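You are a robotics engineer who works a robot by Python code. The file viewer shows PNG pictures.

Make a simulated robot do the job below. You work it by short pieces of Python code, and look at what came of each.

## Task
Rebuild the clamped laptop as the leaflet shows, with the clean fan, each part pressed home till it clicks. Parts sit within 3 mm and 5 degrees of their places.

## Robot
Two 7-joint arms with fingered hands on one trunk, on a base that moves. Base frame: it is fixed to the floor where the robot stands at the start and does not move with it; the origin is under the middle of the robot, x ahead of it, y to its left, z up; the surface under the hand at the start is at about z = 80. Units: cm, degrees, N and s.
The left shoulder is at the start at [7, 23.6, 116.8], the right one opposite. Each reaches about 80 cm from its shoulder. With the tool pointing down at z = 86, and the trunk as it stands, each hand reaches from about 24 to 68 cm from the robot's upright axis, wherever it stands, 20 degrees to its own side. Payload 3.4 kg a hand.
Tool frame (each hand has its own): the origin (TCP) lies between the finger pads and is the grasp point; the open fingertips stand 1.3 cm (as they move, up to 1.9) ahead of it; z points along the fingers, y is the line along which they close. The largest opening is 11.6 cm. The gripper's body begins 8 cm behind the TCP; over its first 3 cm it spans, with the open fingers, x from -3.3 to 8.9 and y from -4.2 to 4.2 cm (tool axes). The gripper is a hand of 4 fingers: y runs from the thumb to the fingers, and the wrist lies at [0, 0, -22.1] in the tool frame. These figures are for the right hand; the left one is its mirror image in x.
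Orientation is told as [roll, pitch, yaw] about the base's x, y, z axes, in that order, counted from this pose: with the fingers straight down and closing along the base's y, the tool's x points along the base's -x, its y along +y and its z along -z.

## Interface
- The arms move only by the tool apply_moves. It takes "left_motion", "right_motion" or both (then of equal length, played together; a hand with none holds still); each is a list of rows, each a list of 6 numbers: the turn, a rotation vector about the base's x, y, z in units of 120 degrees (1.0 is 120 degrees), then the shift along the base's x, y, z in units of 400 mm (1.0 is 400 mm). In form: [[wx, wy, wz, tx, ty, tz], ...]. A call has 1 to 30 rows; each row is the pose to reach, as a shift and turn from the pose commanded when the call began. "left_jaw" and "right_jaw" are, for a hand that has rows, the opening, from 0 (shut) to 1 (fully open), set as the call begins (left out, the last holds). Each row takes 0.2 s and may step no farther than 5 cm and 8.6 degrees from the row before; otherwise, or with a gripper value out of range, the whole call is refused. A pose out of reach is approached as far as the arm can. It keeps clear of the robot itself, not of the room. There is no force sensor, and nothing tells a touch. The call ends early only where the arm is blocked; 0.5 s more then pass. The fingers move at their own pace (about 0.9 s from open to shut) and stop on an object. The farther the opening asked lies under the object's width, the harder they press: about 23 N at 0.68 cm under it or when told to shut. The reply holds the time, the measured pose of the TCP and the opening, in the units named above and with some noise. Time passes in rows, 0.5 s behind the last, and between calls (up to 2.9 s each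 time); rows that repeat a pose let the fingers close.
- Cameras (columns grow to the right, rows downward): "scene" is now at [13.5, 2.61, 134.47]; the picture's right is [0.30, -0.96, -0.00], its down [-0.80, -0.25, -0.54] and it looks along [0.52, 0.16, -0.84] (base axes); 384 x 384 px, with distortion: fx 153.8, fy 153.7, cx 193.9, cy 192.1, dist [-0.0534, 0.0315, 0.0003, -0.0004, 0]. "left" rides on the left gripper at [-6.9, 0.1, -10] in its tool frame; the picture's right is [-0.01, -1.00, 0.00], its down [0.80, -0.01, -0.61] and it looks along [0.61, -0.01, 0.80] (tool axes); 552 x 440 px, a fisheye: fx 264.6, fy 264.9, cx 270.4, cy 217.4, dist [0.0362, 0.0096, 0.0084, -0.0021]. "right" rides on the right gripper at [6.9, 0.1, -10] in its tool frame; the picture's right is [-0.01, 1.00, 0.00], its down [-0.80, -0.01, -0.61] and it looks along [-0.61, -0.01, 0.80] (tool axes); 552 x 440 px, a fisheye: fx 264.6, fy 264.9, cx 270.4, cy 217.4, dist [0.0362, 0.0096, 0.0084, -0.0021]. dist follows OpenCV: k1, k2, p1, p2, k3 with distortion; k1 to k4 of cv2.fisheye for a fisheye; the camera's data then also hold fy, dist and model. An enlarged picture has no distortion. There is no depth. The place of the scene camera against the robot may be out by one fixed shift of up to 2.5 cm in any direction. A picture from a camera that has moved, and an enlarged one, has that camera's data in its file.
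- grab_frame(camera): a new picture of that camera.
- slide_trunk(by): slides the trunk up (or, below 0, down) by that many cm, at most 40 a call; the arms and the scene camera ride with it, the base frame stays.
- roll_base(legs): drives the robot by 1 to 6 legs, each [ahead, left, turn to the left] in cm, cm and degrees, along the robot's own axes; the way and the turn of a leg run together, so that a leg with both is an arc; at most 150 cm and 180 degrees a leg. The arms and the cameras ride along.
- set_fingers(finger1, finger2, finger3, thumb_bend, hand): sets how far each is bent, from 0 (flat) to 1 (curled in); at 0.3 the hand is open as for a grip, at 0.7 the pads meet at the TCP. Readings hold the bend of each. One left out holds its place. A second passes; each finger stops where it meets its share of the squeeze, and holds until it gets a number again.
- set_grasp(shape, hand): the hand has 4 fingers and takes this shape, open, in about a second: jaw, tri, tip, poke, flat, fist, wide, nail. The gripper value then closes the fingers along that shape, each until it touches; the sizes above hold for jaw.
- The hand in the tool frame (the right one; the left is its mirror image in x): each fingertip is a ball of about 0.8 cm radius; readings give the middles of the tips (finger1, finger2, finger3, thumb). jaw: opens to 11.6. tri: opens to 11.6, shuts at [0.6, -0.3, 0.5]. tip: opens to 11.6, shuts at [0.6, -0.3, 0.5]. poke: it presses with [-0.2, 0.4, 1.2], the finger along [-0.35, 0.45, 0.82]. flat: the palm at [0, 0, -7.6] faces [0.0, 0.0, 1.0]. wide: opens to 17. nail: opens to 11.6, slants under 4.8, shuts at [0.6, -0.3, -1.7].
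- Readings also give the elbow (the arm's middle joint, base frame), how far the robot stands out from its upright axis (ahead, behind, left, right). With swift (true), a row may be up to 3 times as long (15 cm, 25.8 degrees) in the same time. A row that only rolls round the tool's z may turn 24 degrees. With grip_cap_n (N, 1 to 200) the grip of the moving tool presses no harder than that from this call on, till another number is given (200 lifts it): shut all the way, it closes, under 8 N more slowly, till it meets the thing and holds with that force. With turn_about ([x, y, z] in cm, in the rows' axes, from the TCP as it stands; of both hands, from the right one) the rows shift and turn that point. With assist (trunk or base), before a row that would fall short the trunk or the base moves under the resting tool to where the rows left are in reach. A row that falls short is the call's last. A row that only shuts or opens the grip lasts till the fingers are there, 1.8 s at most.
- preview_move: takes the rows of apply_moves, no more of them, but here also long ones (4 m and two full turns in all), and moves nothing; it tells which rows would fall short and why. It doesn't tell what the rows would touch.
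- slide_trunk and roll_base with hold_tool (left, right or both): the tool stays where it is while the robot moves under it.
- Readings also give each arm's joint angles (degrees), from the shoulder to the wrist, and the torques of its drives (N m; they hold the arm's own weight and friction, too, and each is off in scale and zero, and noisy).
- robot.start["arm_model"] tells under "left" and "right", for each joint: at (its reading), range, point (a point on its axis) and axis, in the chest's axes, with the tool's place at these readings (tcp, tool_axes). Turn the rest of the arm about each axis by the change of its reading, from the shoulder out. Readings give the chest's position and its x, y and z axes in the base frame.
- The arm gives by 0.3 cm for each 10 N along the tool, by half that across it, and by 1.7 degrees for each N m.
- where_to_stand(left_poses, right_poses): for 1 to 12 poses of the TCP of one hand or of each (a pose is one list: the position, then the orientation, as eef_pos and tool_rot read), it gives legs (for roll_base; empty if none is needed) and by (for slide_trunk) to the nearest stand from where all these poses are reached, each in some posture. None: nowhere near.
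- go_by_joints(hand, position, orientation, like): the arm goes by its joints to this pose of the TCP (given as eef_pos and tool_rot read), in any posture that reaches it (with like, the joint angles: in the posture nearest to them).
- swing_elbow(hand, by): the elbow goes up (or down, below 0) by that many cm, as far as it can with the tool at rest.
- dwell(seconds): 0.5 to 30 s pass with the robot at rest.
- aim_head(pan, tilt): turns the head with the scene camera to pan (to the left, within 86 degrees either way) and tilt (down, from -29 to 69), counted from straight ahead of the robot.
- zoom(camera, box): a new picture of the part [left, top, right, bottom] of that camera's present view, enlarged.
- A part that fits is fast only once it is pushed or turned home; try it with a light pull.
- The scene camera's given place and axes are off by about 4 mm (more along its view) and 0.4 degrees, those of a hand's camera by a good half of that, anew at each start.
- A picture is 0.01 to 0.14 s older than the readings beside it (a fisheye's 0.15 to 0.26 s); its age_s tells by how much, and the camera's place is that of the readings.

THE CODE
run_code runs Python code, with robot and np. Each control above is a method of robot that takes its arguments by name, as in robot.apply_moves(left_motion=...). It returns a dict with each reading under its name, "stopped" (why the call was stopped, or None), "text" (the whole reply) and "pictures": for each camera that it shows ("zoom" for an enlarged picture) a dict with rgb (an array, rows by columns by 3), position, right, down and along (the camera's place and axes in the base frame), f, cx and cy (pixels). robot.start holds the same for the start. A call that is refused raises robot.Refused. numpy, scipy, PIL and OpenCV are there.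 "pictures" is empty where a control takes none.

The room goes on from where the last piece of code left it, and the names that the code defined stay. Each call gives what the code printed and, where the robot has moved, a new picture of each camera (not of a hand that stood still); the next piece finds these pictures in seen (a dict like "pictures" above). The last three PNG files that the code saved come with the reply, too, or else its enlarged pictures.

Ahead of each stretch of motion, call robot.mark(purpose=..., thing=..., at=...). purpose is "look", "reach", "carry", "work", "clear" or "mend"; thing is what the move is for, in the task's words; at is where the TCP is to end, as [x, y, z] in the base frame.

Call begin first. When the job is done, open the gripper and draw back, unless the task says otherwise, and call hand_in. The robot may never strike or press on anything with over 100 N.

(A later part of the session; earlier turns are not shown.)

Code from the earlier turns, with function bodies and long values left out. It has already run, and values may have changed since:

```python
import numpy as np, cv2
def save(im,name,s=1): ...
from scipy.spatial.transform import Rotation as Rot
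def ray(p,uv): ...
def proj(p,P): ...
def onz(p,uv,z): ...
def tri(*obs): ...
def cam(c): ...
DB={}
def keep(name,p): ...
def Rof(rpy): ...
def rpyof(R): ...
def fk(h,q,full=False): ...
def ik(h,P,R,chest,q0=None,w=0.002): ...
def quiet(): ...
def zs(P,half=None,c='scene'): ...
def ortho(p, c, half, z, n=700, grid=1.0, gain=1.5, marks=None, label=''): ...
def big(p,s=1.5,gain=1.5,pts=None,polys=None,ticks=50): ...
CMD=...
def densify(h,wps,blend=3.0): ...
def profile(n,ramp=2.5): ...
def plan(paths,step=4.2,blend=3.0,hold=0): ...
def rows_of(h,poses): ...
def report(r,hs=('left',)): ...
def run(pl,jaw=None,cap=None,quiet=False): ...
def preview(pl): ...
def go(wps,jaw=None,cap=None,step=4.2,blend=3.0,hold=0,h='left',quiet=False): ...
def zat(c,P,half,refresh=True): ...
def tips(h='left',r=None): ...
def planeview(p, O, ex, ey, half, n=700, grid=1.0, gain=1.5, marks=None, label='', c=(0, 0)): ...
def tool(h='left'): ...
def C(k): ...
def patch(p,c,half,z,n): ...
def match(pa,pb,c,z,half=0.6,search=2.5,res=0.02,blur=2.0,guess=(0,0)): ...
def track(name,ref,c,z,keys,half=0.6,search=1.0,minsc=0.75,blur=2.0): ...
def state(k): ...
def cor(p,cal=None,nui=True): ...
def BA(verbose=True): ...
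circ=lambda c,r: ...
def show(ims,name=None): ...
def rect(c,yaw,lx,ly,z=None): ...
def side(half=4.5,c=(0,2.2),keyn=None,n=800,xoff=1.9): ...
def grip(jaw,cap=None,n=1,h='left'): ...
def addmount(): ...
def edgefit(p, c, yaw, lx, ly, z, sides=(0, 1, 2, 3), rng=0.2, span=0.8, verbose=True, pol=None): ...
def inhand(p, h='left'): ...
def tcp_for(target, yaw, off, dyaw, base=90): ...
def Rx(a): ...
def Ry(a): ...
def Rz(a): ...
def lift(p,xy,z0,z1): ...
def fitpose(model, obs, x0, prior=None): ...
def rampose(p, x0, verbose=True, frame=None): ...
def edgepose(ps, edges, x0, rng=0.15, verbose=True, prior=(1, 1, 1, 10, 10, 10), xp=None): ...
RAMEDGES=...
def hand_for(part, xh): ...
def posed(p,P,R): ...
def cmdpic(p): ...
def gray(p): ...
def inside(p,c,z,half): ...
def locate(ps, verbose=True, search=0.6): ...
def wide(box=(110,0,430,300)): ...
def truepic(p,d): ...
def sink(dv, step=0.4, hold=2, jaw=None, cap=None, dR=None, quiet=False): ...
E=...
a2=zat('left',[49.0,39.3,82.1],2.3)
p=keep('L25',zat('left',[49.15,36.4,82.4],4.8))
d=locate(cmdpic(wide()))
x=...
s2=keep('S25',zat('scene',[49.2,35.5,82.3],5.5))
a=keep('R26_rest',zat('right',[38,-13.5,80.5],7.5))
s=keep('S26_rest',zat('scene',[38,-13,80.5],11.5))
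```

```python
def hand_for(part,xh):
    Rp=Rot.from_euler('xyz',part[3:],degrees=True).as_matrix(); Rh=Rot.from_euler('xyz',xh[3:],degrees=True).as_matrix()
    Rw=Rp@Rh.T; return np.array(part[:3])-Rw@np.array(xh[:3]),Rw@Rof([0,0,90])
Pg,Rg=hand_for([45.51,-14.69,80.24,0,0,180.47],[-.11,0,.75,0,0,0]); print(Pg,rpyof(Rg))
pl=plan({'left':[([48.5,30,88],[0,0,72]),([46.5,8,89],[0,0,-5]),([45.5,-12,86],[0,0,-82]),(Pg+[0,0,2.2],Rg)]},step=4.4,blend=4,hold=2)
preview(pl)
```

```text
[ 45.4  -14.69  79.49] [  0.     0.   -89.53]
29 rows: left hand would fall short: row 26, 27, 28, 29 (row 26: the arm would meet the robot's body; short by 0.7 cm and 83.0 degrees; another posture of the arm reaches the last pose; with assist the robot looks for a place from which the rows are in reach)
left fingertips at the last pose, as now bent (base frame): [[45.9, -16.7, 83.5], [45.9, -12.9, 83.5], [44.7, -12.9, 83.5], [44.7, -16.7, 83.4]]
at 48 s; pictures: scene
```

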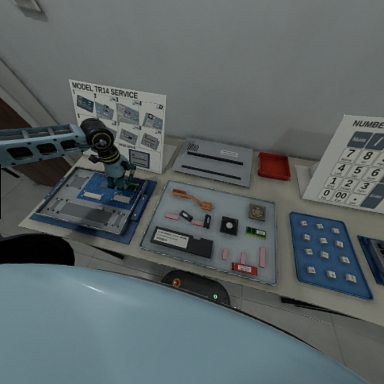

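```python
def pv(wps,**k):
    pl=plan({'left':wps},step=k.get('step',4.8),blend=4); rows=rows_of('left',pl['left'][:30]); r=robot.preview_move(left_motion=rows); print(len(pl['left']),wps[-1][0],r['text'].split('\n')[0][:330]); return r
r=pv([([46.5,8,89],[0,0,90]),([45.4,-14.7,81],[0,0,90])]); print(r.keys())
pv([([46.5,8,89],[0,0,0]),([45.4,-14.7,81],[0,0,-89.5])])
pv([([46.5,8,89],[0,0,0]),([45.4,-14.7,86],[0,0,-89.5])])
pv([([46.5,8,89],[0,0,0]),([45.4,-10,80],[0,0,-89.5])])
pv([([46.5,8,89],[0,0,0]),([38,-17.2,80],[0,0,-89.5])])
pv([([46.5,8,89],[0,0,90]),([38,-17.2,80],[0,0,90])])
pv([([46.5,8,89],[0,0,0]),([33,-12,81],[0,0,-85])])
print(robot.where_to_stand(left_poses=[[45.4,-14.7,79.4,0,0,-89.5],[38,-17.2,79.4,0,0,-89.5],[33,-12,80,0,0,-85],[43.3,36,82,0,0,93.8]])['text'])
```

```text
13 [45.4, -14.7, 81] every row is in reach
dict_keys(['stopped', 'text', 'every row is in reach', 'left fingertips at the last pose, as now bent (base frame)', 'pictures'])
25 [45.4, -14.7, 81] left hand would fall short: row 24, 25 (row 24: the arm would meet the robot's body; short by 0.4 cm and 84.0 degrees; another posture of the arm reaches the last pose; with assist the robot looks for a place from which the rows are in reach)
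25 [45.4, -14.7, 86] left hand would fall short: row 24, 25 (row 24: the arm would meet the robot's body; short by 0.4 cm and 86.0 degrees; another posture of the arm reaches the last pose; with assist the robot looks for a place from which the rows are in reach)
25 [45.4, -10, 80] left hand would fall short: row 24, 25 (row 24: the arm would meet the robot's body; short by 0.2 cm and 74.0 degrees; another posture of the arm reaches the last pose; with assist the robot looks for a place from which the rows are in reach)
25 [38, -17.2, 80] left hand would fall short: row 24, 25 (row 24: the arm would meet the robot's body; short by 0.5 cm and 99.0 degrees; another posture of the arm reaches the last pose; with assist the robot looks for a place from which the rows are in reach)
14 [38, -17.2, 80] every row is in reach
24 [33, -12, 81] every row is in reach
legs: [[0.0, -7.5, 0.0]]
by: 0.0
at 48 s; pictures: scene
```

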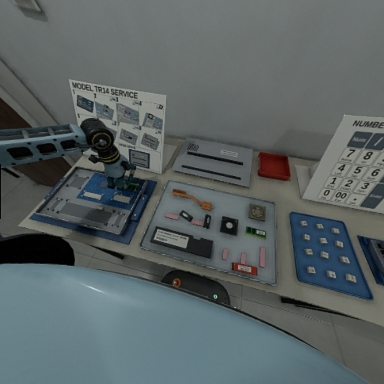

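```python
for yw in(-60,-75,-82,-86,-89.5,-95,-105):
    print(yw,end=' '); pv([([46.5,8,89],[0,0,0]),([45.4,-14.7,81],[0,0,yw])])
print('turn first'); pv([([47,20,89],[0,0,0]),([46.5,8,89],[0,0,-60]),([45.4,-14.7,81],[0,0,-89.5])])
print('turn last'); pv([([46,-5,89],[0,0,60]),([45.4,-14.7,86],[0,0,-10]),([45.4,-14.7,84],[0,0,-89.5])])
for yw in(-82,-89.5):
    print(yw,ik('left',np.array([45.4,-14.7,81]),Rof([0,0,yw]),np.array([10.4,0,116.7]),[72,0,-90,80,-108,84,-90]))
```

```text
-60 21 [45.4, -14.7, 81] every row is in reach
-75 23 [45.4, -14.7, 81] every row is in reach
-82 24 [45.4, -14.7, 81] every row is in reach
-86 24 [45.4, -14.7, 81] every row is in reach
-89.5 25 [45.4, -14.7, 81] left hand would fall short: row 24, 25 (row 24: the arm would meet the robot's body; short by 0.4 cm and 84.0 degrees; another posture of the arm reaches the last pose; with assist the robot looks for a place from which the rows are in reach)
-95 25 [45.4, -14.7, 81] left hand would fall short: row 23, 24, 25 (row 23: the arm would meet the robot's body; short by 0.5 cm and 81.0 degrees; another posture of the arm reaches the last pose; with assist the robot looks for a place from which the rows are in reach)
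-105 26 [45.4, -14.7, 81] left hand would fall short: row 23, 24, 25, 26 (row 23: the arm would meet the robot's body; short by 0.4 cm and 77.0 degrees; another posture of the arm reaches the last pose; with assist the robot looks for a place from which the rows are in reach)
turn first
26 [45.4, -14.7, 81] left hand would fall short: row 25, 26 (row 25: the arm would meet the robot's body; short by 0.8 cm and 81.0 degrees; another posture of the arm reaches the last pose; with assist the robot looks for a place from which the rows are in reach)
turn last
29 [45.4, -14.7, 84] left hand would fall short: row 28, 29 (row 28: the arm would meet the robot's body; short by 0.1 cm and 87.0 degrees; another posture of the arm reaches the last pose; with assist the robot looks for a place from which the rows are in reach)
-82 (array([  68.46,  -11.49,  -94.25,   74.26, -110.23,   84.58,  -84.51]), np.float64(0.00025843370500097337))
-89.5 (array([  68.97,  -11.52,  -94.76,   74.26, -109.61,   84.16,  -91.86]), np.float64(0.0002903057348298306))
at 48 s; pictures: scene
```

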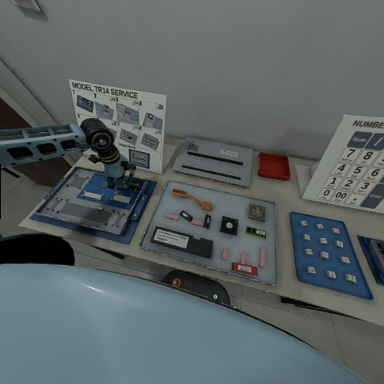

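```python
def rows_of(h,poses):
    P0,Rc=CMD[h]; out=[]; prev=np.zeros(3)
    for P,R in poses:
        v=Rot.from_matrix(R@Rc.T).as_rotvec(degrees=True); a=np.linalg.norm(v)
        if a>1e-6:
            alt=v*(a-360)/a
            if np.linalg.norm(alt-prev)<np.linalg.norm(v-prev): v=alt
        prev=v; out.append([float(x) for x in np.r_[v/120,(P-P0)/40]])
    return out
preview(pl)
```

```text
29 rows: every row is in reach
left fingertips at the last pose, as now bent (base frame): [[45.9, -16.7, 83.5], [45.9, -12.9, 83.5], [44.7, -12.9, 83.5], [44.7, -16.7, 83.4]]
at 48 s; pictures: scene
```

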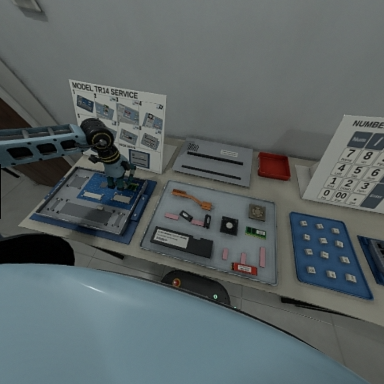

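```python
robot.mark(purpose='reach',thing='memory module',at=Pg.tolist())
r=run(pl,{'left':3.0},cap=20)
p=keep('L27',zat('left',[45.5,-14.7,80.3],4.8)); xh=rampose(inhand(p),[-.11,0,-1.45,0,0,0]); xw=rampose(cor(p),[45.51,-14.69,80.24,0,0,180.47])
a=keep('L27_rest',zat('left',[38,-16.5,80.6],5))
show([big(p,1.5,2),ortho(cmdpic(a),[38,-16.5],4.5,80.68,n=820,grid=.5)])
```

```text
left t 54.2 stopped None pos [45.41, -14.89, 81.82] rot [0.1, -0.1, -89.7] w 3.01 | err [ 0.01 -0.2   0.13]
   tips [[-1.84, 2.28, -1.65], [1.95, 2.37, -1.8], [1.89, -2.3, -1.86], [-1.78, -2.3, -1.65]] bend [0.64, 0.63, 0.63, 0.48]
   q [75.2, -12.0, -99.5, 75.6, -102.7, 80.3, -89.7] tq [7.71, -2.62, 6.84, 0.37, -0.02, 0.02, 0.05]
pose [-0.28  0.17 -1.2  -6.22  2.68 -0.71] n 158 median mm 0.04 inl 0.99
pose [ 45.46 -14.55  80.35   0.02  -0.06 180.41] n 175 median mm 0.04 inl 1.00
at 54 s; pictures: scene, left, v037.png
```

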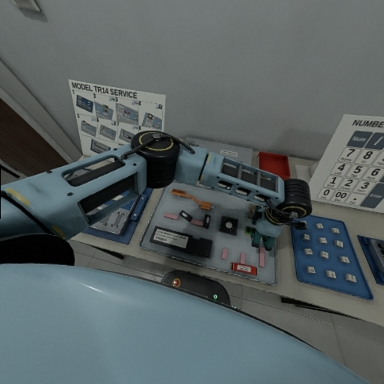

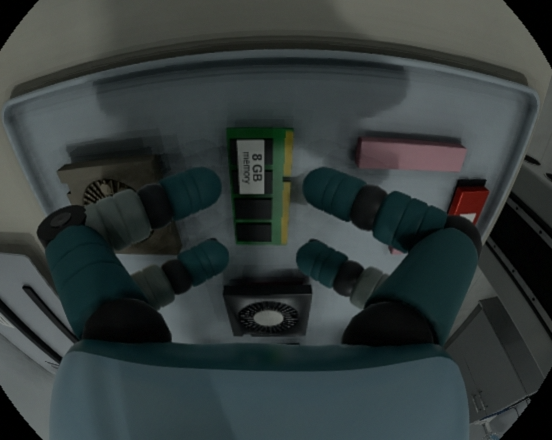

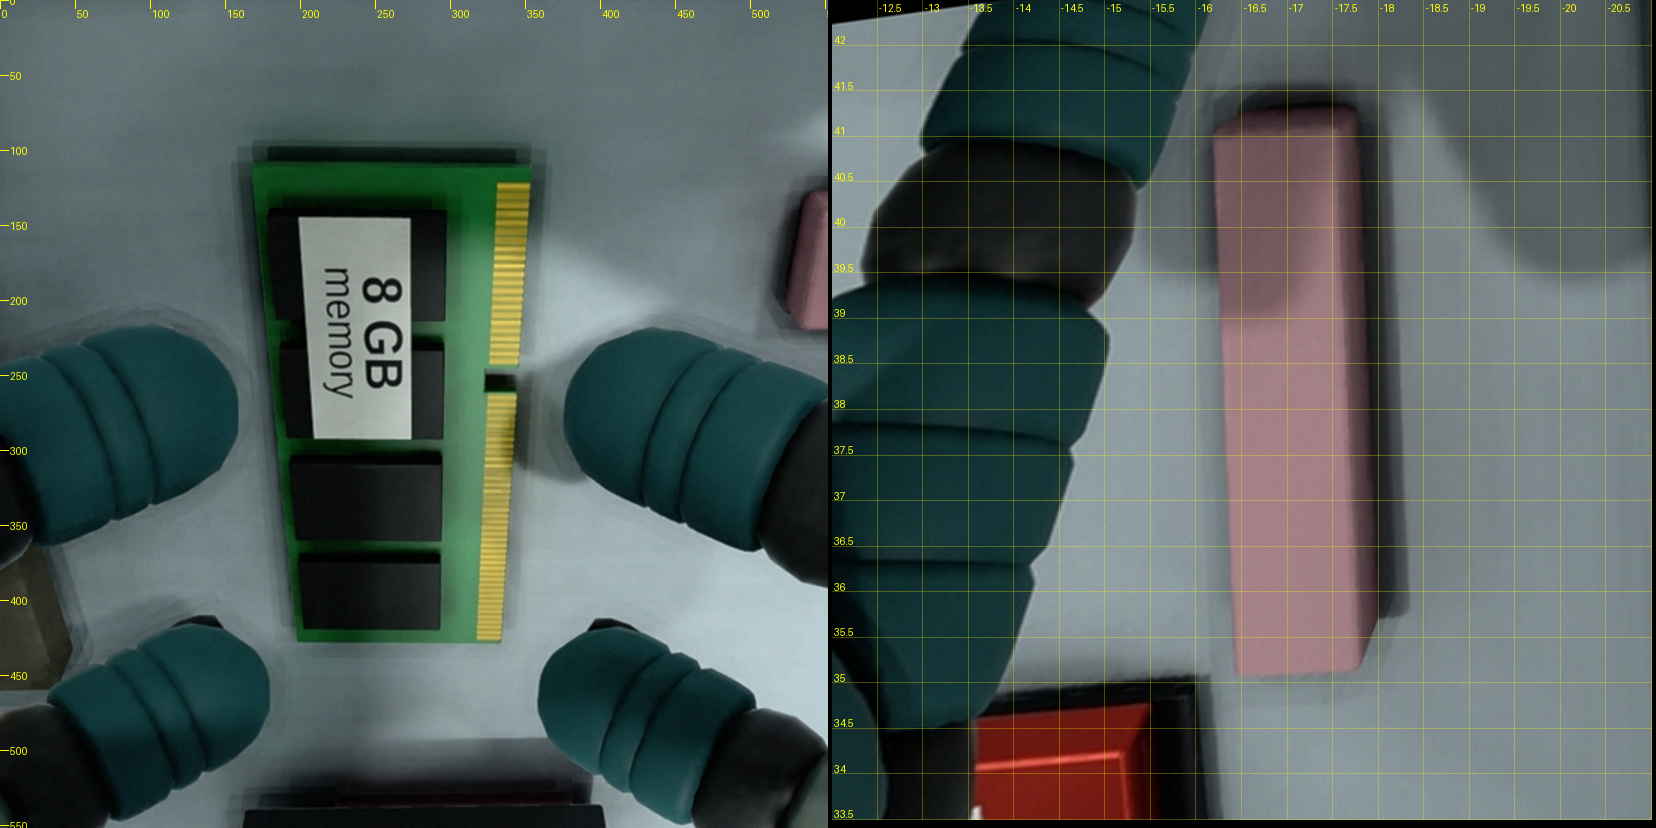

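```python
def to_hand(xw):
    P,R=CMD['left']; Rw=R@Rof([0,0,90]).T; Rp=Rot.from_euler('xyz',xw[3:],degrees=True).as_matrix()
    return np.r_[Rw.T@(np.array(xw[:3])-P),Rot.from_matrix(Rw.T@Rp).as_euler('xyz',degrees=True)]
xc=rampose(cmdpic(p),xw+[0,.2,-.13,0,0,0]); print(to_hand(xc)); xc[3:5]=0
Pg,Rg=hand_for(xc,[-.11,0,.98,0,0,0]); print(Pg,rpyof(Rg))
r=go([(Pg+[0,0,.7],Rg),(Pg,Rg)],step=.8,blend=.3,hold=1)
p=keep('L28',zat('left',[45.5,-14.7,80.3],4.8)); xh=rampose(inhand(p),[-.11,0,.75,0,0,0])
r=grip(0,cap=5)
p=keep('L29',zat('left',[45.5,-14.7,80.3],4.8)); xh=rampose(inhand(p),xh)
show([big(p,1.5,2),side(5,keyn='R29',xoff=-1.9)])
```

```text
pose [ 45.66 -14.3   80.24  -0.01  -0.04 180.49] n 175 median mm 0.04 inl 1.00
[-0.26 -0.39 -1.45 -0.01 -0.04  0.02]
[ 45.55 -14.3   79.26] [  0.     0.   -89.51]
left t 55.6 stopped None pos [45.52, -14.39, 79.49] rot [0.1, -0.1, -89.7] w 3.05 | err [-0.03 -0.09  0.23]
   tips [[-1.92, 2.32, -1.81], [1.95, 2.37, -1.8], [1.89, -2.3, -1.86], [-1.84, -2.33, -1.72]] bend [0.64, 0.63, 0.63, 0.48]
   q [73.3, -11.5, -101.5, 74.4, -104.0, 77.9, -90.5] tq [5.67, -4.14, 4.21, -0.03, -0.15, -0.19, 0.02]
pose [-0.2   0.27  0.72  0.04 -0.09 -0.02] n 175 median mm 0.04 inl 1.00
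left t 56.5 stopped None pos [45.48, -14.44, 79.66] rot [0.1, -0.2, -89.7] w 1.82 | err [-0.07 -0.14  0.4 ]
   tips [[-1.94, 1.75, -1.73], [1.89, 1.84, -1.73], [1.89, -1.66, -1.63], [-1.93, -1.67, -1.72]] bend [0.68, 0.68, 0.69, 0.48]
   q [73.3, -11.6, -101.5, 74.5, -104.0, 77.9, -90.5] tq [5.55, -3.15, 3.82, -0.92, -0.28, 0.04, -0.02]
pose [-0.1   0.21  0.78 -0.18  0.21  0.4 ] n 146 median mm 0.04 inl 0.99
at 56 s; pictures: scene, left, v038.png
```

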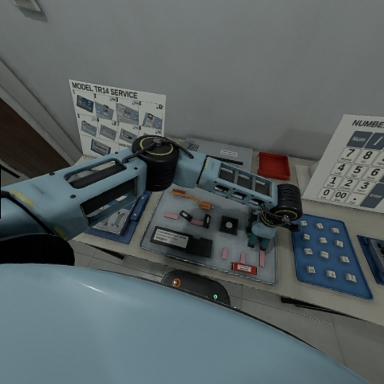

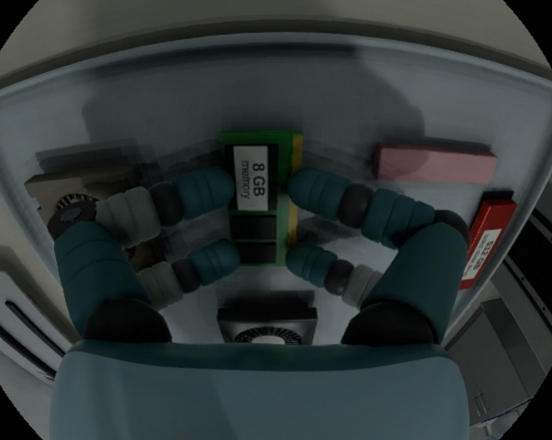

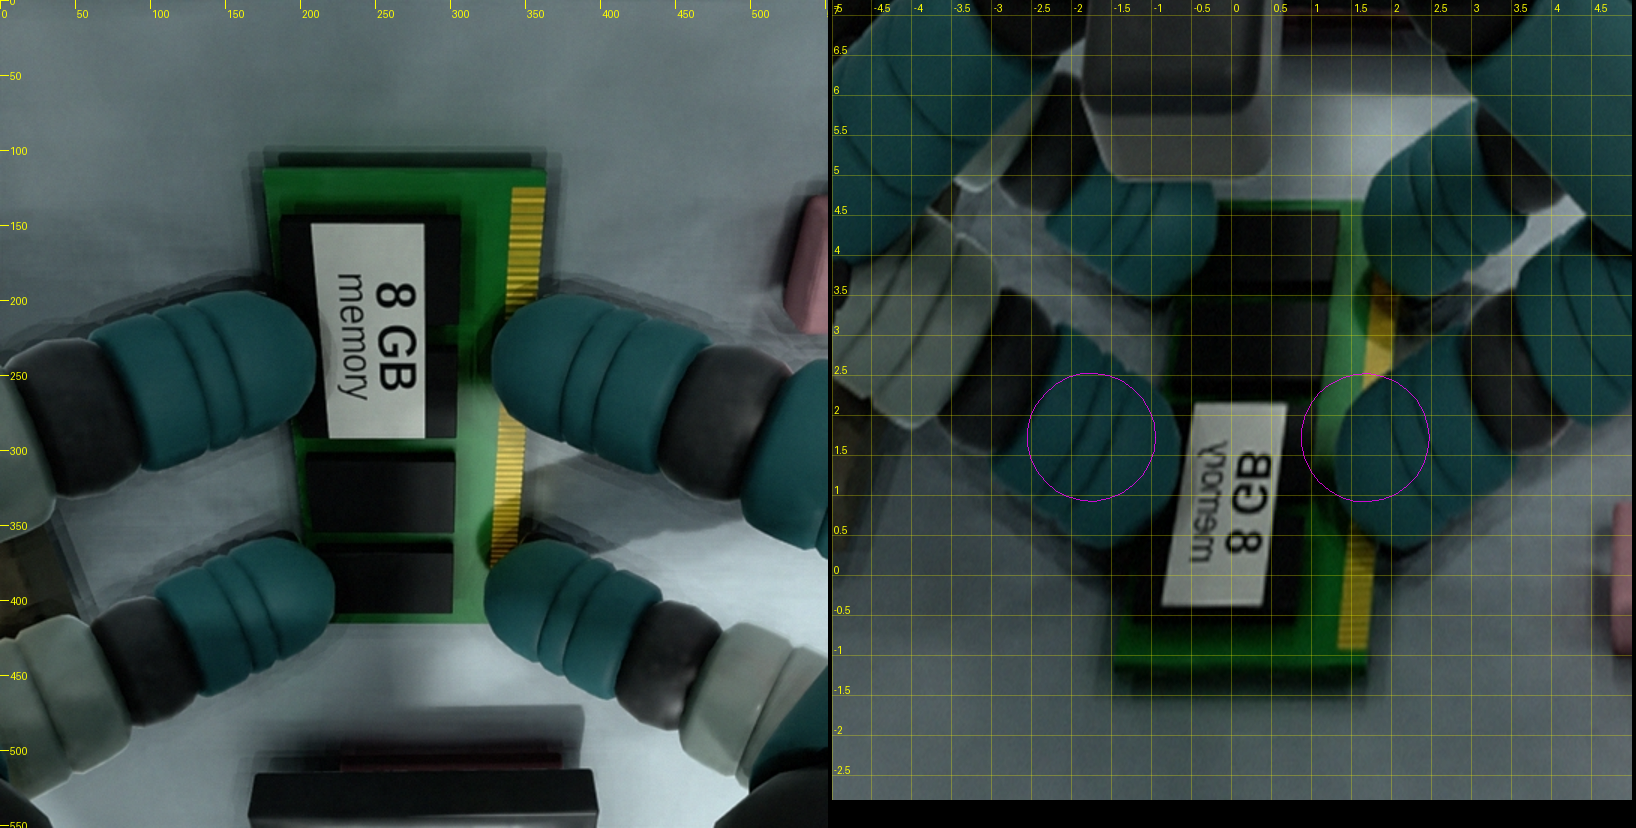

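```python
P0=CMD['left'][0]; Pt=np.array([38.95,-17.08,80.0])
robot.mark(purpose='carry',thing='memory module',at=Pt.tolist())
r=go([(P0+[0,0,1.7],None),(Pt+[0,0,1.0],None),(Pt,None)],step=2.2,blend=.7,hold=1)
p=keep('L30',zat('left',[39,-17.2,80.9],4.8)); xh=rampose(inhand(p),xh)
show([big(p,1.5,2),side(5,keyn='R30',xoff=-1.9)])
```

```text
left t 58.3 stopped None pos [38.71, -17.17, 80.19] rot [0.2, 0.0, -89.7] w 1.9 | err [-0.24 -0.09  0.19]
   tips [[-1.88, 1.75, -1.83], [1.8, 1.62, -1.75], [1.82, -1.66, -1.8], [-1.9, -1.71, -1.81]] bend [0.69, 0.69, 0.69, 0.48]
   q [72.7, -17.3, -103.1, 79.4, -105.3, 79.5, -79.6] tq [5.52, -4.11, 5.66, 0.07, -0.06, -0.07, 0.06]
pose [-0.12  0.21  0.72 -0.13 -0.53  0.14] n 145 median mm 0.04 inl 0.99
at 58 s; pictures: scene, left, v039.png
```

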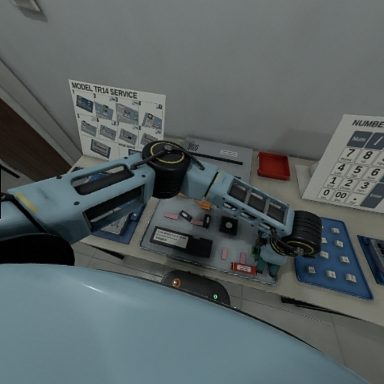

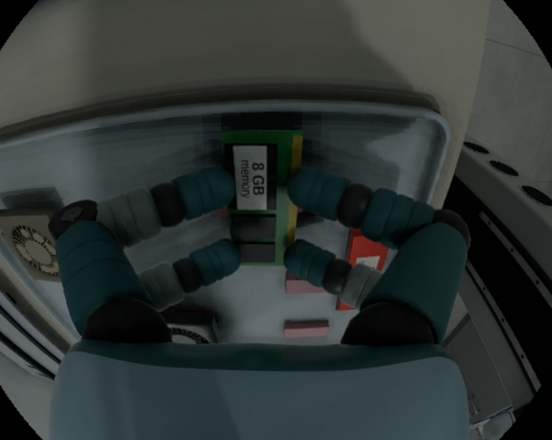

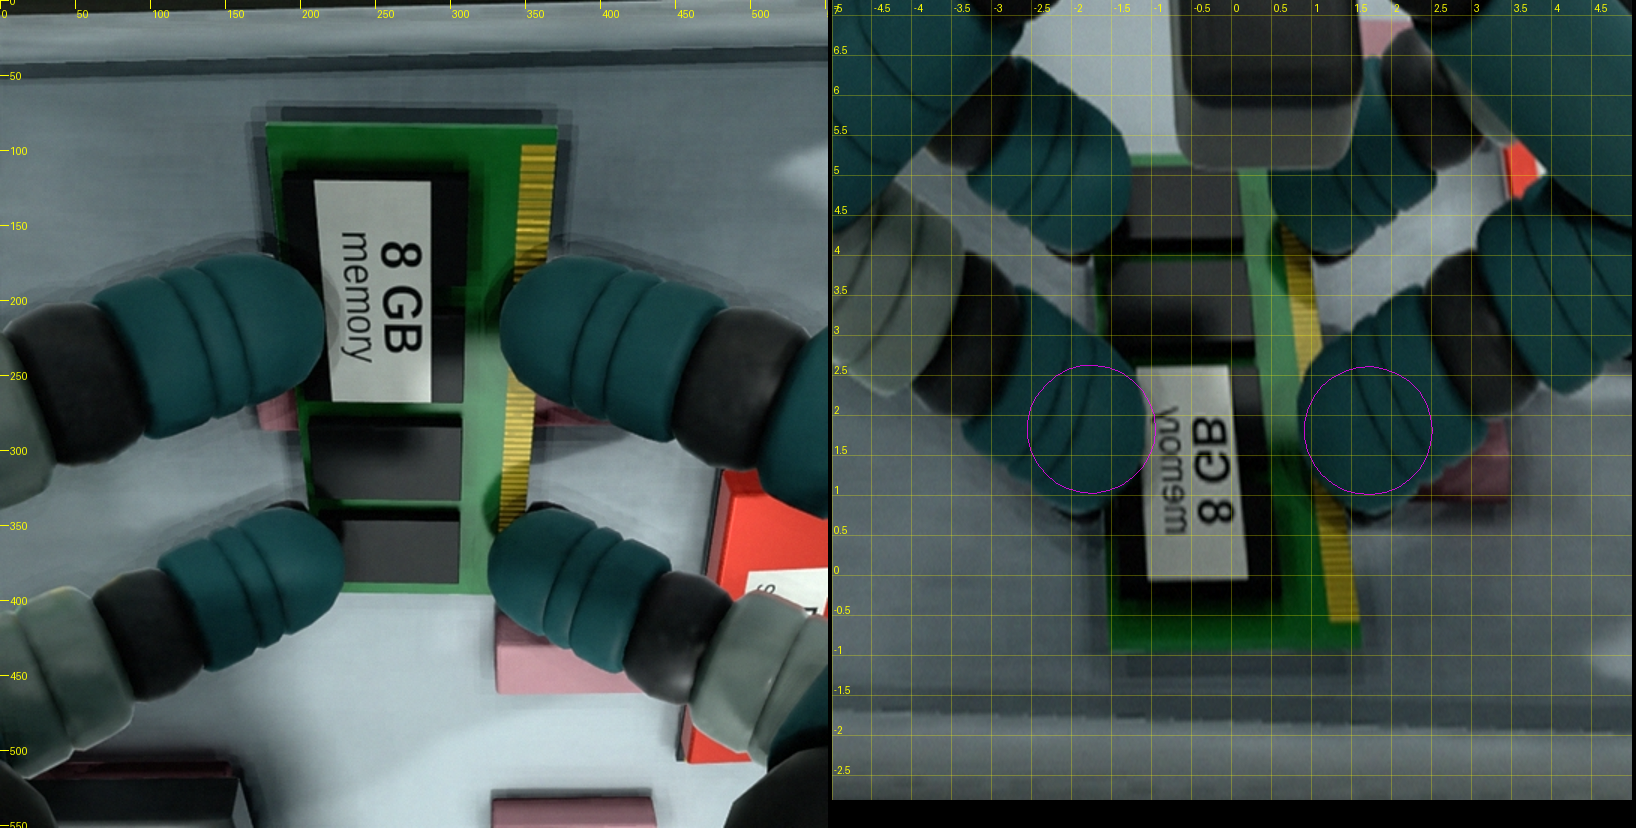

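```python
e=onz(inhand(p),(400,285),.53); print('far edge of rest in hand',e)
if -0.95<e[1]<-0.1:
    robot.mark(purpose='reach',thing='memory module',at=[38.9,-17.1,79.3])
    r=sink([0,0,-.75],step=.4,jaw=3.8,cap=10,hold=1)
    p=keep('L31',zat('left',[39,-17.2,80.9],4.8)); xh=rampose(inhand(p),[-.12,.21,1.3,0,0,0])
    show([big(p,1.5,2),side(5,keyn='R31',xoff=-1.9)])
```

```text
far edge of rest in hand [ 2.31 -0.29  0.53]
left t 59.5 stopped None pos [38.91, -17.16, 79.7] rot [0.1, -0.2, -89.7] w 3.69 | err [-0.04 -0.08  0.45]
   tips [[-1.86, 2.68, -1.65], [1.89, 2.55, -1.62], [1.97, -2.59, -1.67], [-1.92, -2.64, -1.55]] bend [0.61, 0.61, 0.61, 0.48]
   q [72.1, -17.5, -103.6, 78.6, -105.5, 78.8, -80.0] tq [5.05, -3.41, 3.44, 0.26, 0.0, -0.02, -0.01]
pose [-0.1   0.18  1.29 -1.33 -0.12 -0.07] n 175 median mm 0.04 inl 1.00
at 60 s; pictures: scene, left, v040.png
```

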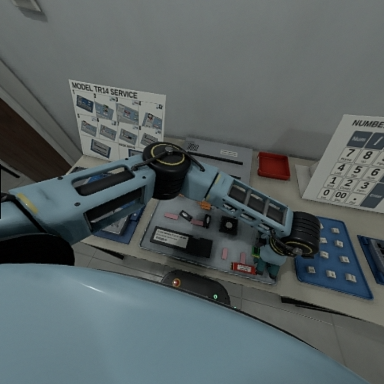

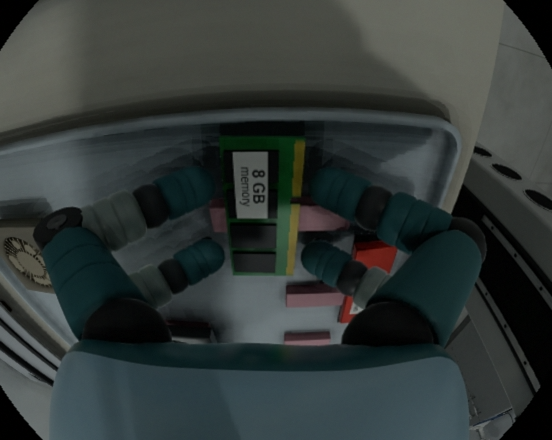

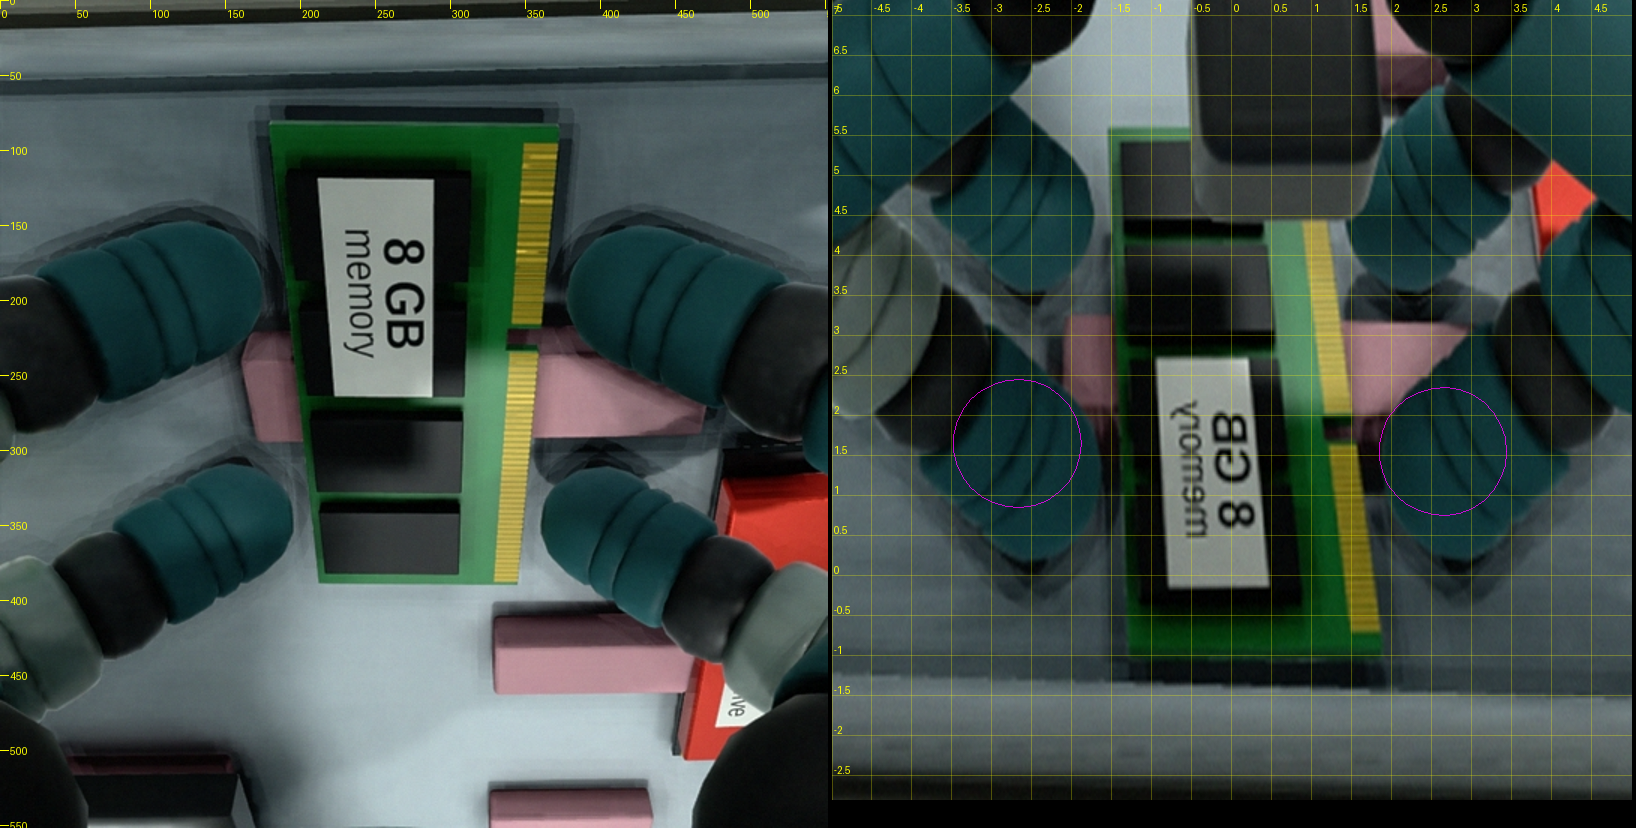

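```python
r=grip(0,cap=5)
p=keep('L32',zat('left',[39,-17.2,80.9],4.8)); xh=rampose(inhand(p),xh)
robot.mark(purpose='carry',thing='memory module',at=[38.9,-17.1,80.5])
r=sink([0,0,1.25],step=.6,hold=2)
p=keep('L33',zat('left',[39,-17.2,81.7],4.8)); xh=rampose(inhand(p),xh)
show([big(p,1.5,2),side(5,keyn='R33',xoff=-1.9)])
```

```text
left t 60.4 stopped None pos [38.9, -17.15, 79.65] rot [0.2, -0.1, -89.7] w 2.6 | err [-0.05 -0.07  0.4 ]
   tips [[-1.93, 2.21, -1.67], [1.93, 2.05, -1.64], [1.93, -2.06, -1.71], [-1.94, -2.02, -1.72]] bend [0.65, 0.65, 0.65, 0.48]
   q [72.1, -17.6, -103.7, 78.5, -105.6, 78.8, -80.0] tq [5.3, -4.33, 3.96, -0.07, -0.03, 0.03, 0.02]
pose [-0.13  0.18  1.35 -0.04  0.23  0.52] n 175 median mm 0.04 inl 0.94
left t 62.2 stopped None pos [39.0, -17.24, 80.56] rot [0.1, 0.0, -89.7] w 0.08 | err [ 0.05 -0.16  0.06]
   tips [[-1.87, 0.89, -1.74], [1.9, 0.82, -1.75], [1.87, -0.78, -1.66], [-1.9, -0.87, -1.67]] bend [0.75, 0.75, 0.75, 0.52]
   q [73.1, -17.3, -102.7, 79.5, -104.9, 79.8, -79.7] tq [6.68, -4.46, 7.16, 0.31, -0.05, -0.04, -0.01]
pose [-0.11  0.09  1.25  3.12 13.13  0.98] n 89 median mm 0.05 inl 0.93
at 62 s; pictures: scene, left, v041.png
```

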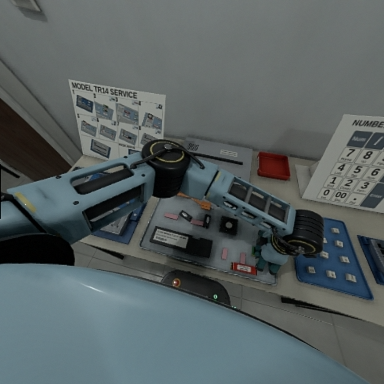

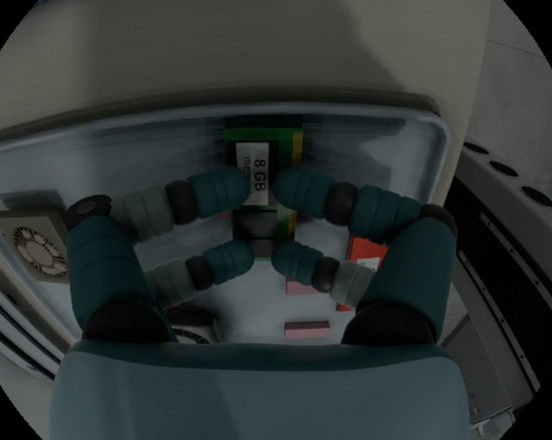

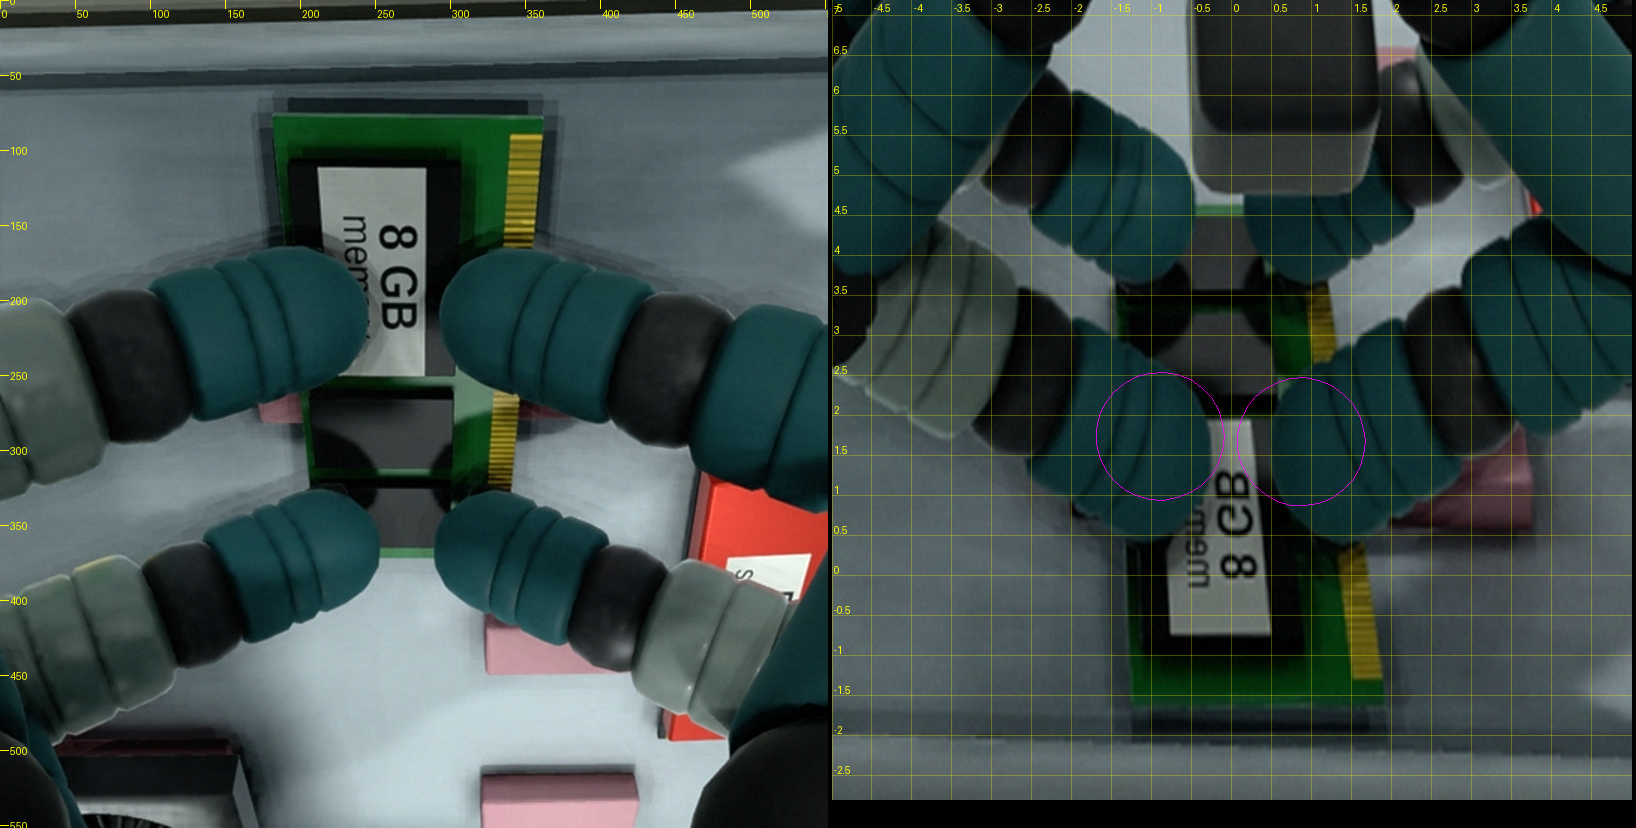

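```python
xh=rampose(inhand(p),[-.13,.18,.42,0,0,0.3])
robot.mark(purpose='mend',thing='memory module',at=[38.9,-17.1,80.1])
r=sink([0,0,-.3],step=.2,jaw=2.9,cap=10,hold=2)
p=keep('L34',zat('left',[39,-17.2,80.9],4.8)); xh=rampose(inhand(p),[-.13,.18,.7,0,0,0.3])
show([big(p,1.5,2)])
```

```text
pose [-0.07  0.17  0.34 -0.04  0.49 -0.06] n 111 median mm 0.04 inl 0.99
left t 63.2 stopped None pos [38.93, -17.23, 80.34] rot [0.1, -0.1, -89.7] w 2.84 | err [-0.02 -0.15  0.14]
   tips [[-1.92, 2.29, -1.68], [1.92, 2.31, -1.65], [1.88, -2.27, -1.66], [-1.89, -2.29, -1.67]] bend [0.63, 0.64, 0.64, 0.48]
   q [72.8, -17.3, -103.0, 79.4, -105.1, 79.5, -79.7] tq [6.16, -4.02, 6.78, 0.77, -0.03, 0.0, -0.04]
pose [-0.13  0.14  0.58 -0.01  0.11 -0.31] n 175 median mm 0.04 inl 1.00
at 63 s; pictures: scene, left, v042.png
```

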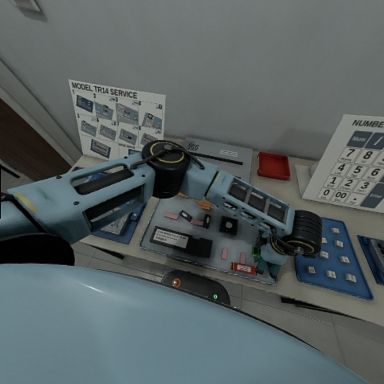

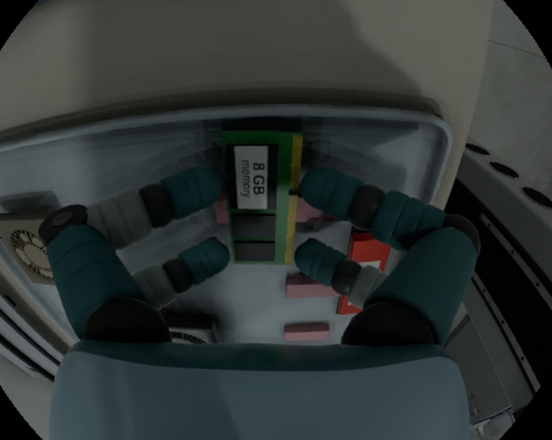

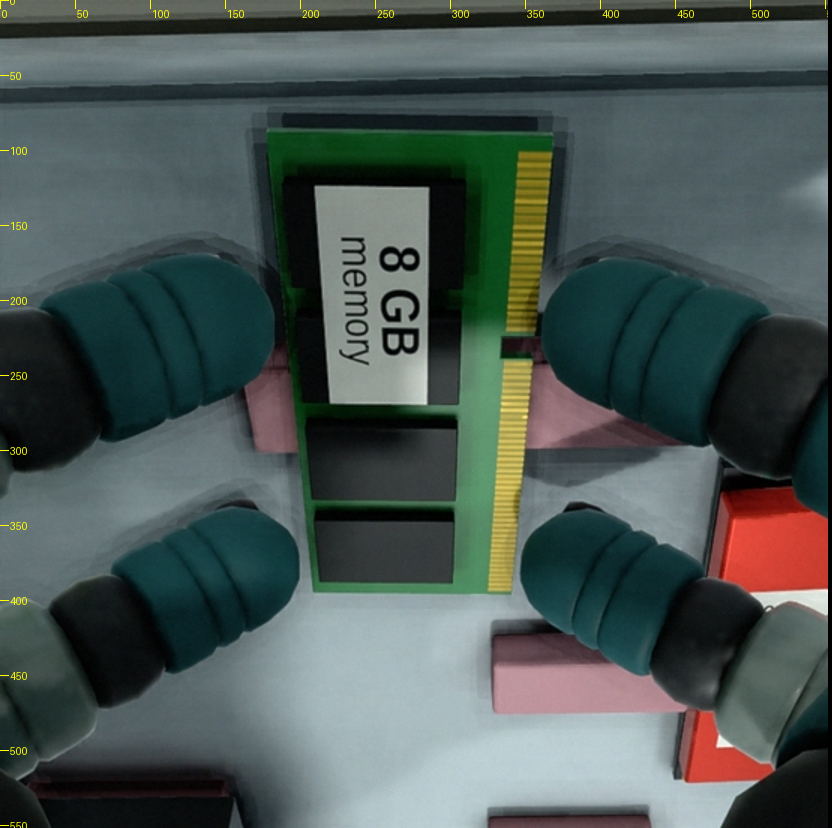

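```python
r=sink([0,0,-.205],step=.25,hold=2,quiet=True)
p=zat('left',[39,-17.2,80.9],4.8); xh=rampose(inhand(p),[-.13,.14,.78,0,0,-0.3])
if 0.75<xh[2]<0.83:
    r=grip(0,cap=2.5)
    p=keep('L35',zat('left',[39,-17.2,80.9],4.8)); xh=rampose(inhand(p),xh)
    show([big(p,1.5,2)])
```

```text
pose [-0.12  0.22  0.76 -0.04  0.04 -0.32] n 175 median mm 0.04 inl 1.00
left t 65.1 stopped None pos [38.86, -17.34, 80.25] rot [0.1, -0.1, -89.7] w 1.89 | err [-0.09 -0.26  0.25]
   tips [[-1.91, 1.86, -1.81], [1.89, 1.78, -1.85], [1.94, -1.77, -1.68], [-1.94, -1.67, -1.68]] bend [0.68, 0.68, 0.69, 0.48]
   q [72.7, -17.4, -103.2, 79.1, -105.1, 79.3, -79.8] tq [6.02, -4.28, 5.58, 0.41, -0.15, -0.04, 0.03]
pose [-0.12  0.2   0.78 -0.22  0.2   0.69] n 145 median mm 0.04 inl 0.97
at 65 s; pictures: scene, left, v043.png
```

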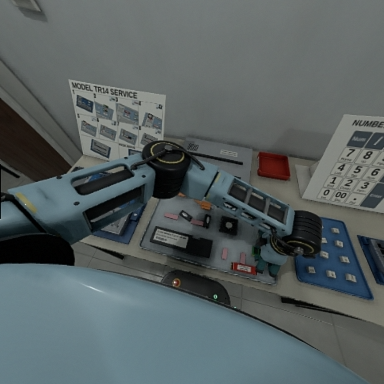

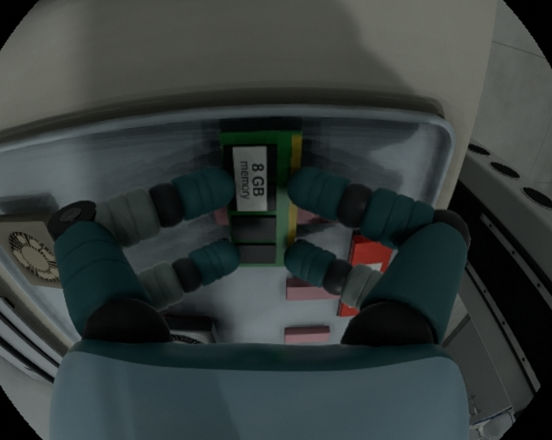

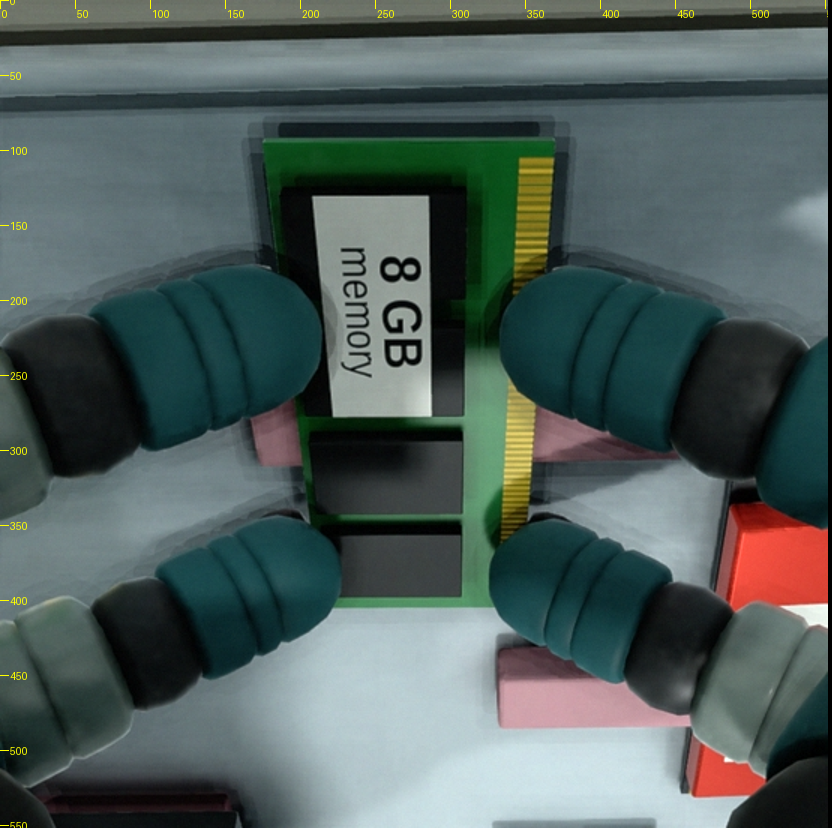

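```python
robot.mark(purpose='carry',thing='memory module',at=[43.4,35.8,82])
P0,Rc=CMD['left']
r=run({'left':[(P0+[0,0,.5],Rc),(P0+[0,0,.9],Rc)]})
p=keep('L36',zat('left',[39,-17.2,81.5],4.8)); xh=rampose(inhand(p),xh)
show([big(p,1.5,2)])
```

```text
left t 66.1 stopped None pos [38.93, -17.14, 81.04] rot [0.1, 0.0, -89.7] w 1.13 | err [-0.02 -0.06  0.14]
   tips [[-1.91, 1.39, -1.77], [1.89, 1.27, -1.81], [1.95, -1.27, -1.7], [-1.92, -1.31, -1.79]] bend [0.72, 0.72, 0.72, 0.48]
   q [73.5, -17.3, -102.4, 79.9, -104.6, 80.1, -79.5] tq [6.43, -5.01, 7.08, -0.19, 0.01, 0.02, 0.02]
pose [-0.27  0.04  0.44 -7.03  5.77 -1.08] n 99 median mm 0.06 inl 0.96
at 66 s; pictures: scene, left, v044.png
```

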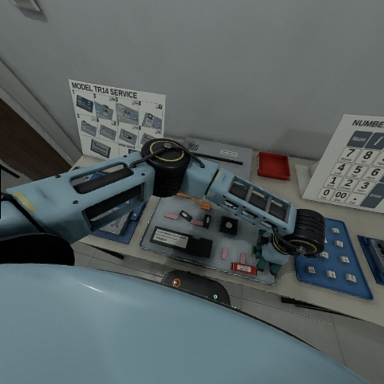

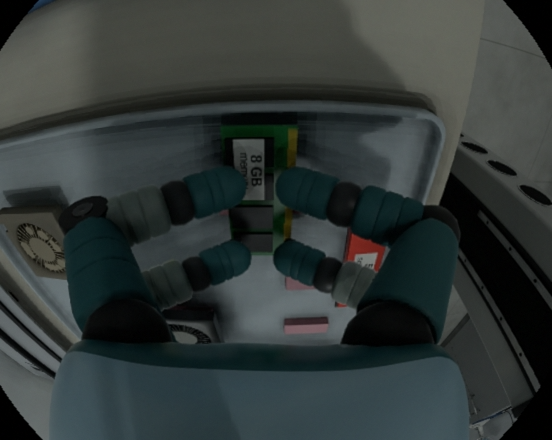

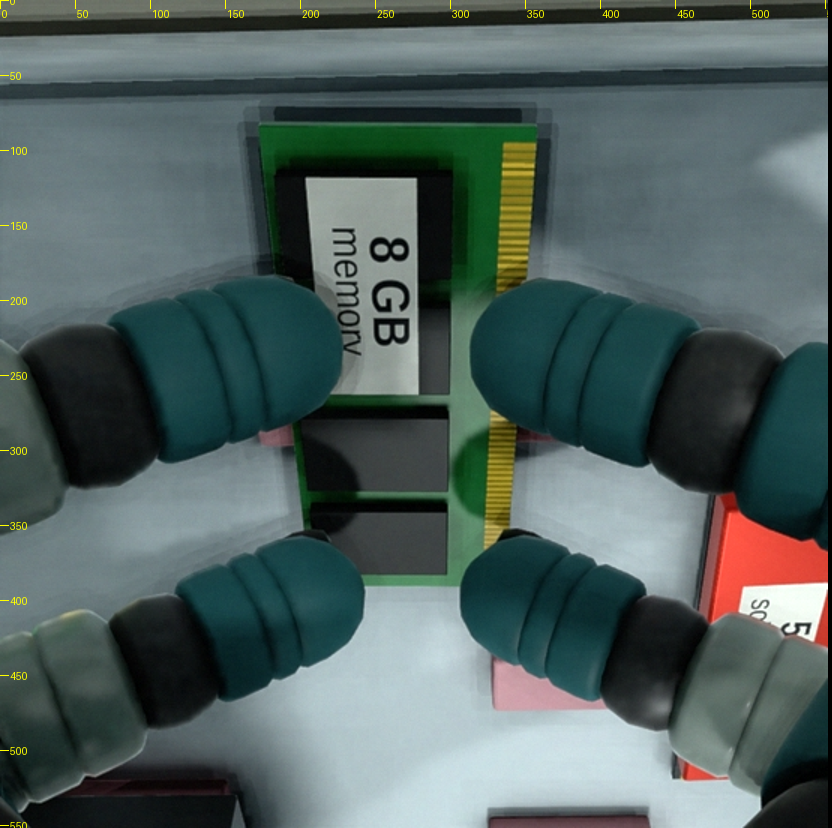

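```python
xh=rampose(inhand(p),[-.13,.2,0,0,0,0.3])
robot.mark(purpose='mend',thing='memory module',at=[38.9,-17.1,80.1])
r=go([(P0+[0.0,0.05,0.01],None)],step=.45,jaw=2.9,cap=10,hold=2,quiet=True)
p=keep('L37',zat('left',[39,-17.2,80.9],4.8)); xh=rampose(inhand(p),[-.13,.2,.75,0,0,0.3])
```

```text
pose [-0.24  0.18 -0.04 -0.2   0.47  0.16] n 135 median mm 0.05 inl 0.95
pose [-0.17  0.25  0.81 -0.08  0.3   0.21] n 175 median mm 0.04 inl 1.00
at 68 s; pictures: scene, left, 337_zoom.png
```

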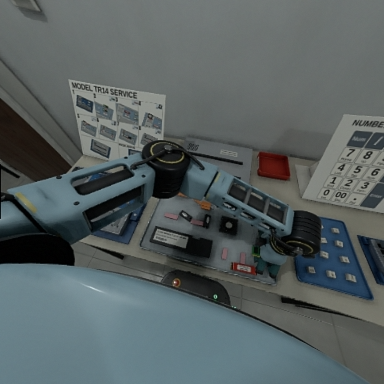

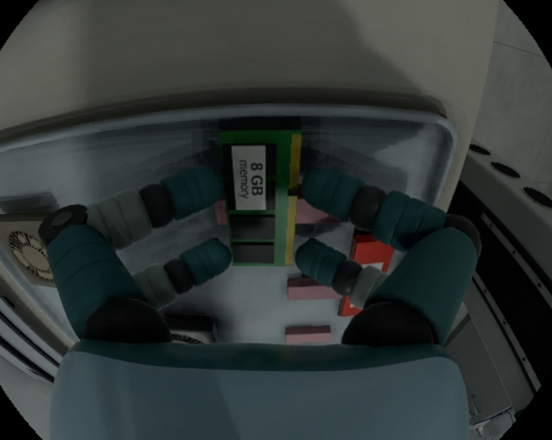

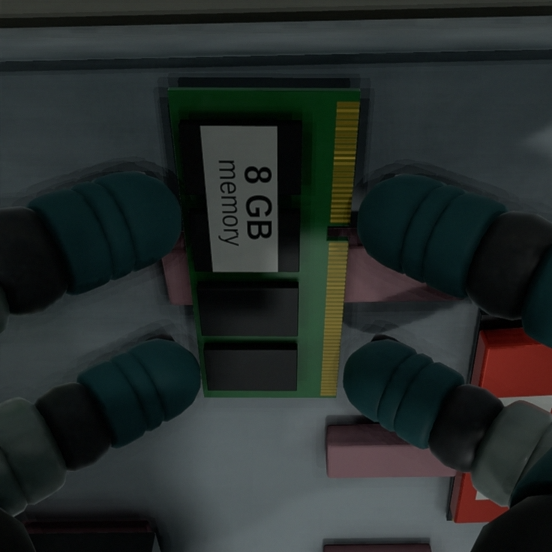

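```python
r=sink([0,0,.11],step=.25,hold=1,quiet=True)
p=zat('left',[39,-17.2,80.9],4.8); xh=rampose(inhand(p),xh)
if 0.70<xh[2]<0.775:
    r=grip(0,cap=5,n=1)
    p=keep('L38',zat('left',[39,-17.2,80.9],4.8)); xh=rampose(inhand(p),xh)
    P0,Rc=CMD['left']
    robot.mark(purpose='carry',thing='memory module',at=[43.4,35.8,82])
    r=run({'left':[(P0+[0,0,dz],Rc) for dz in(.08,.18,.4,.7)]})
    p=keep('L39',zat('left',[39,-17.2,81.5],4.8)); xh=rampose(inhand(p),xh)
    show([big(p,1.5,2)])
```

```text
pose [-0.27  0.29  0.82 -0.05  0.29  0.21] n 175 median mm 0.04 inl 1.00
at 68 s; pictures: scene, 341_zoom.png
```

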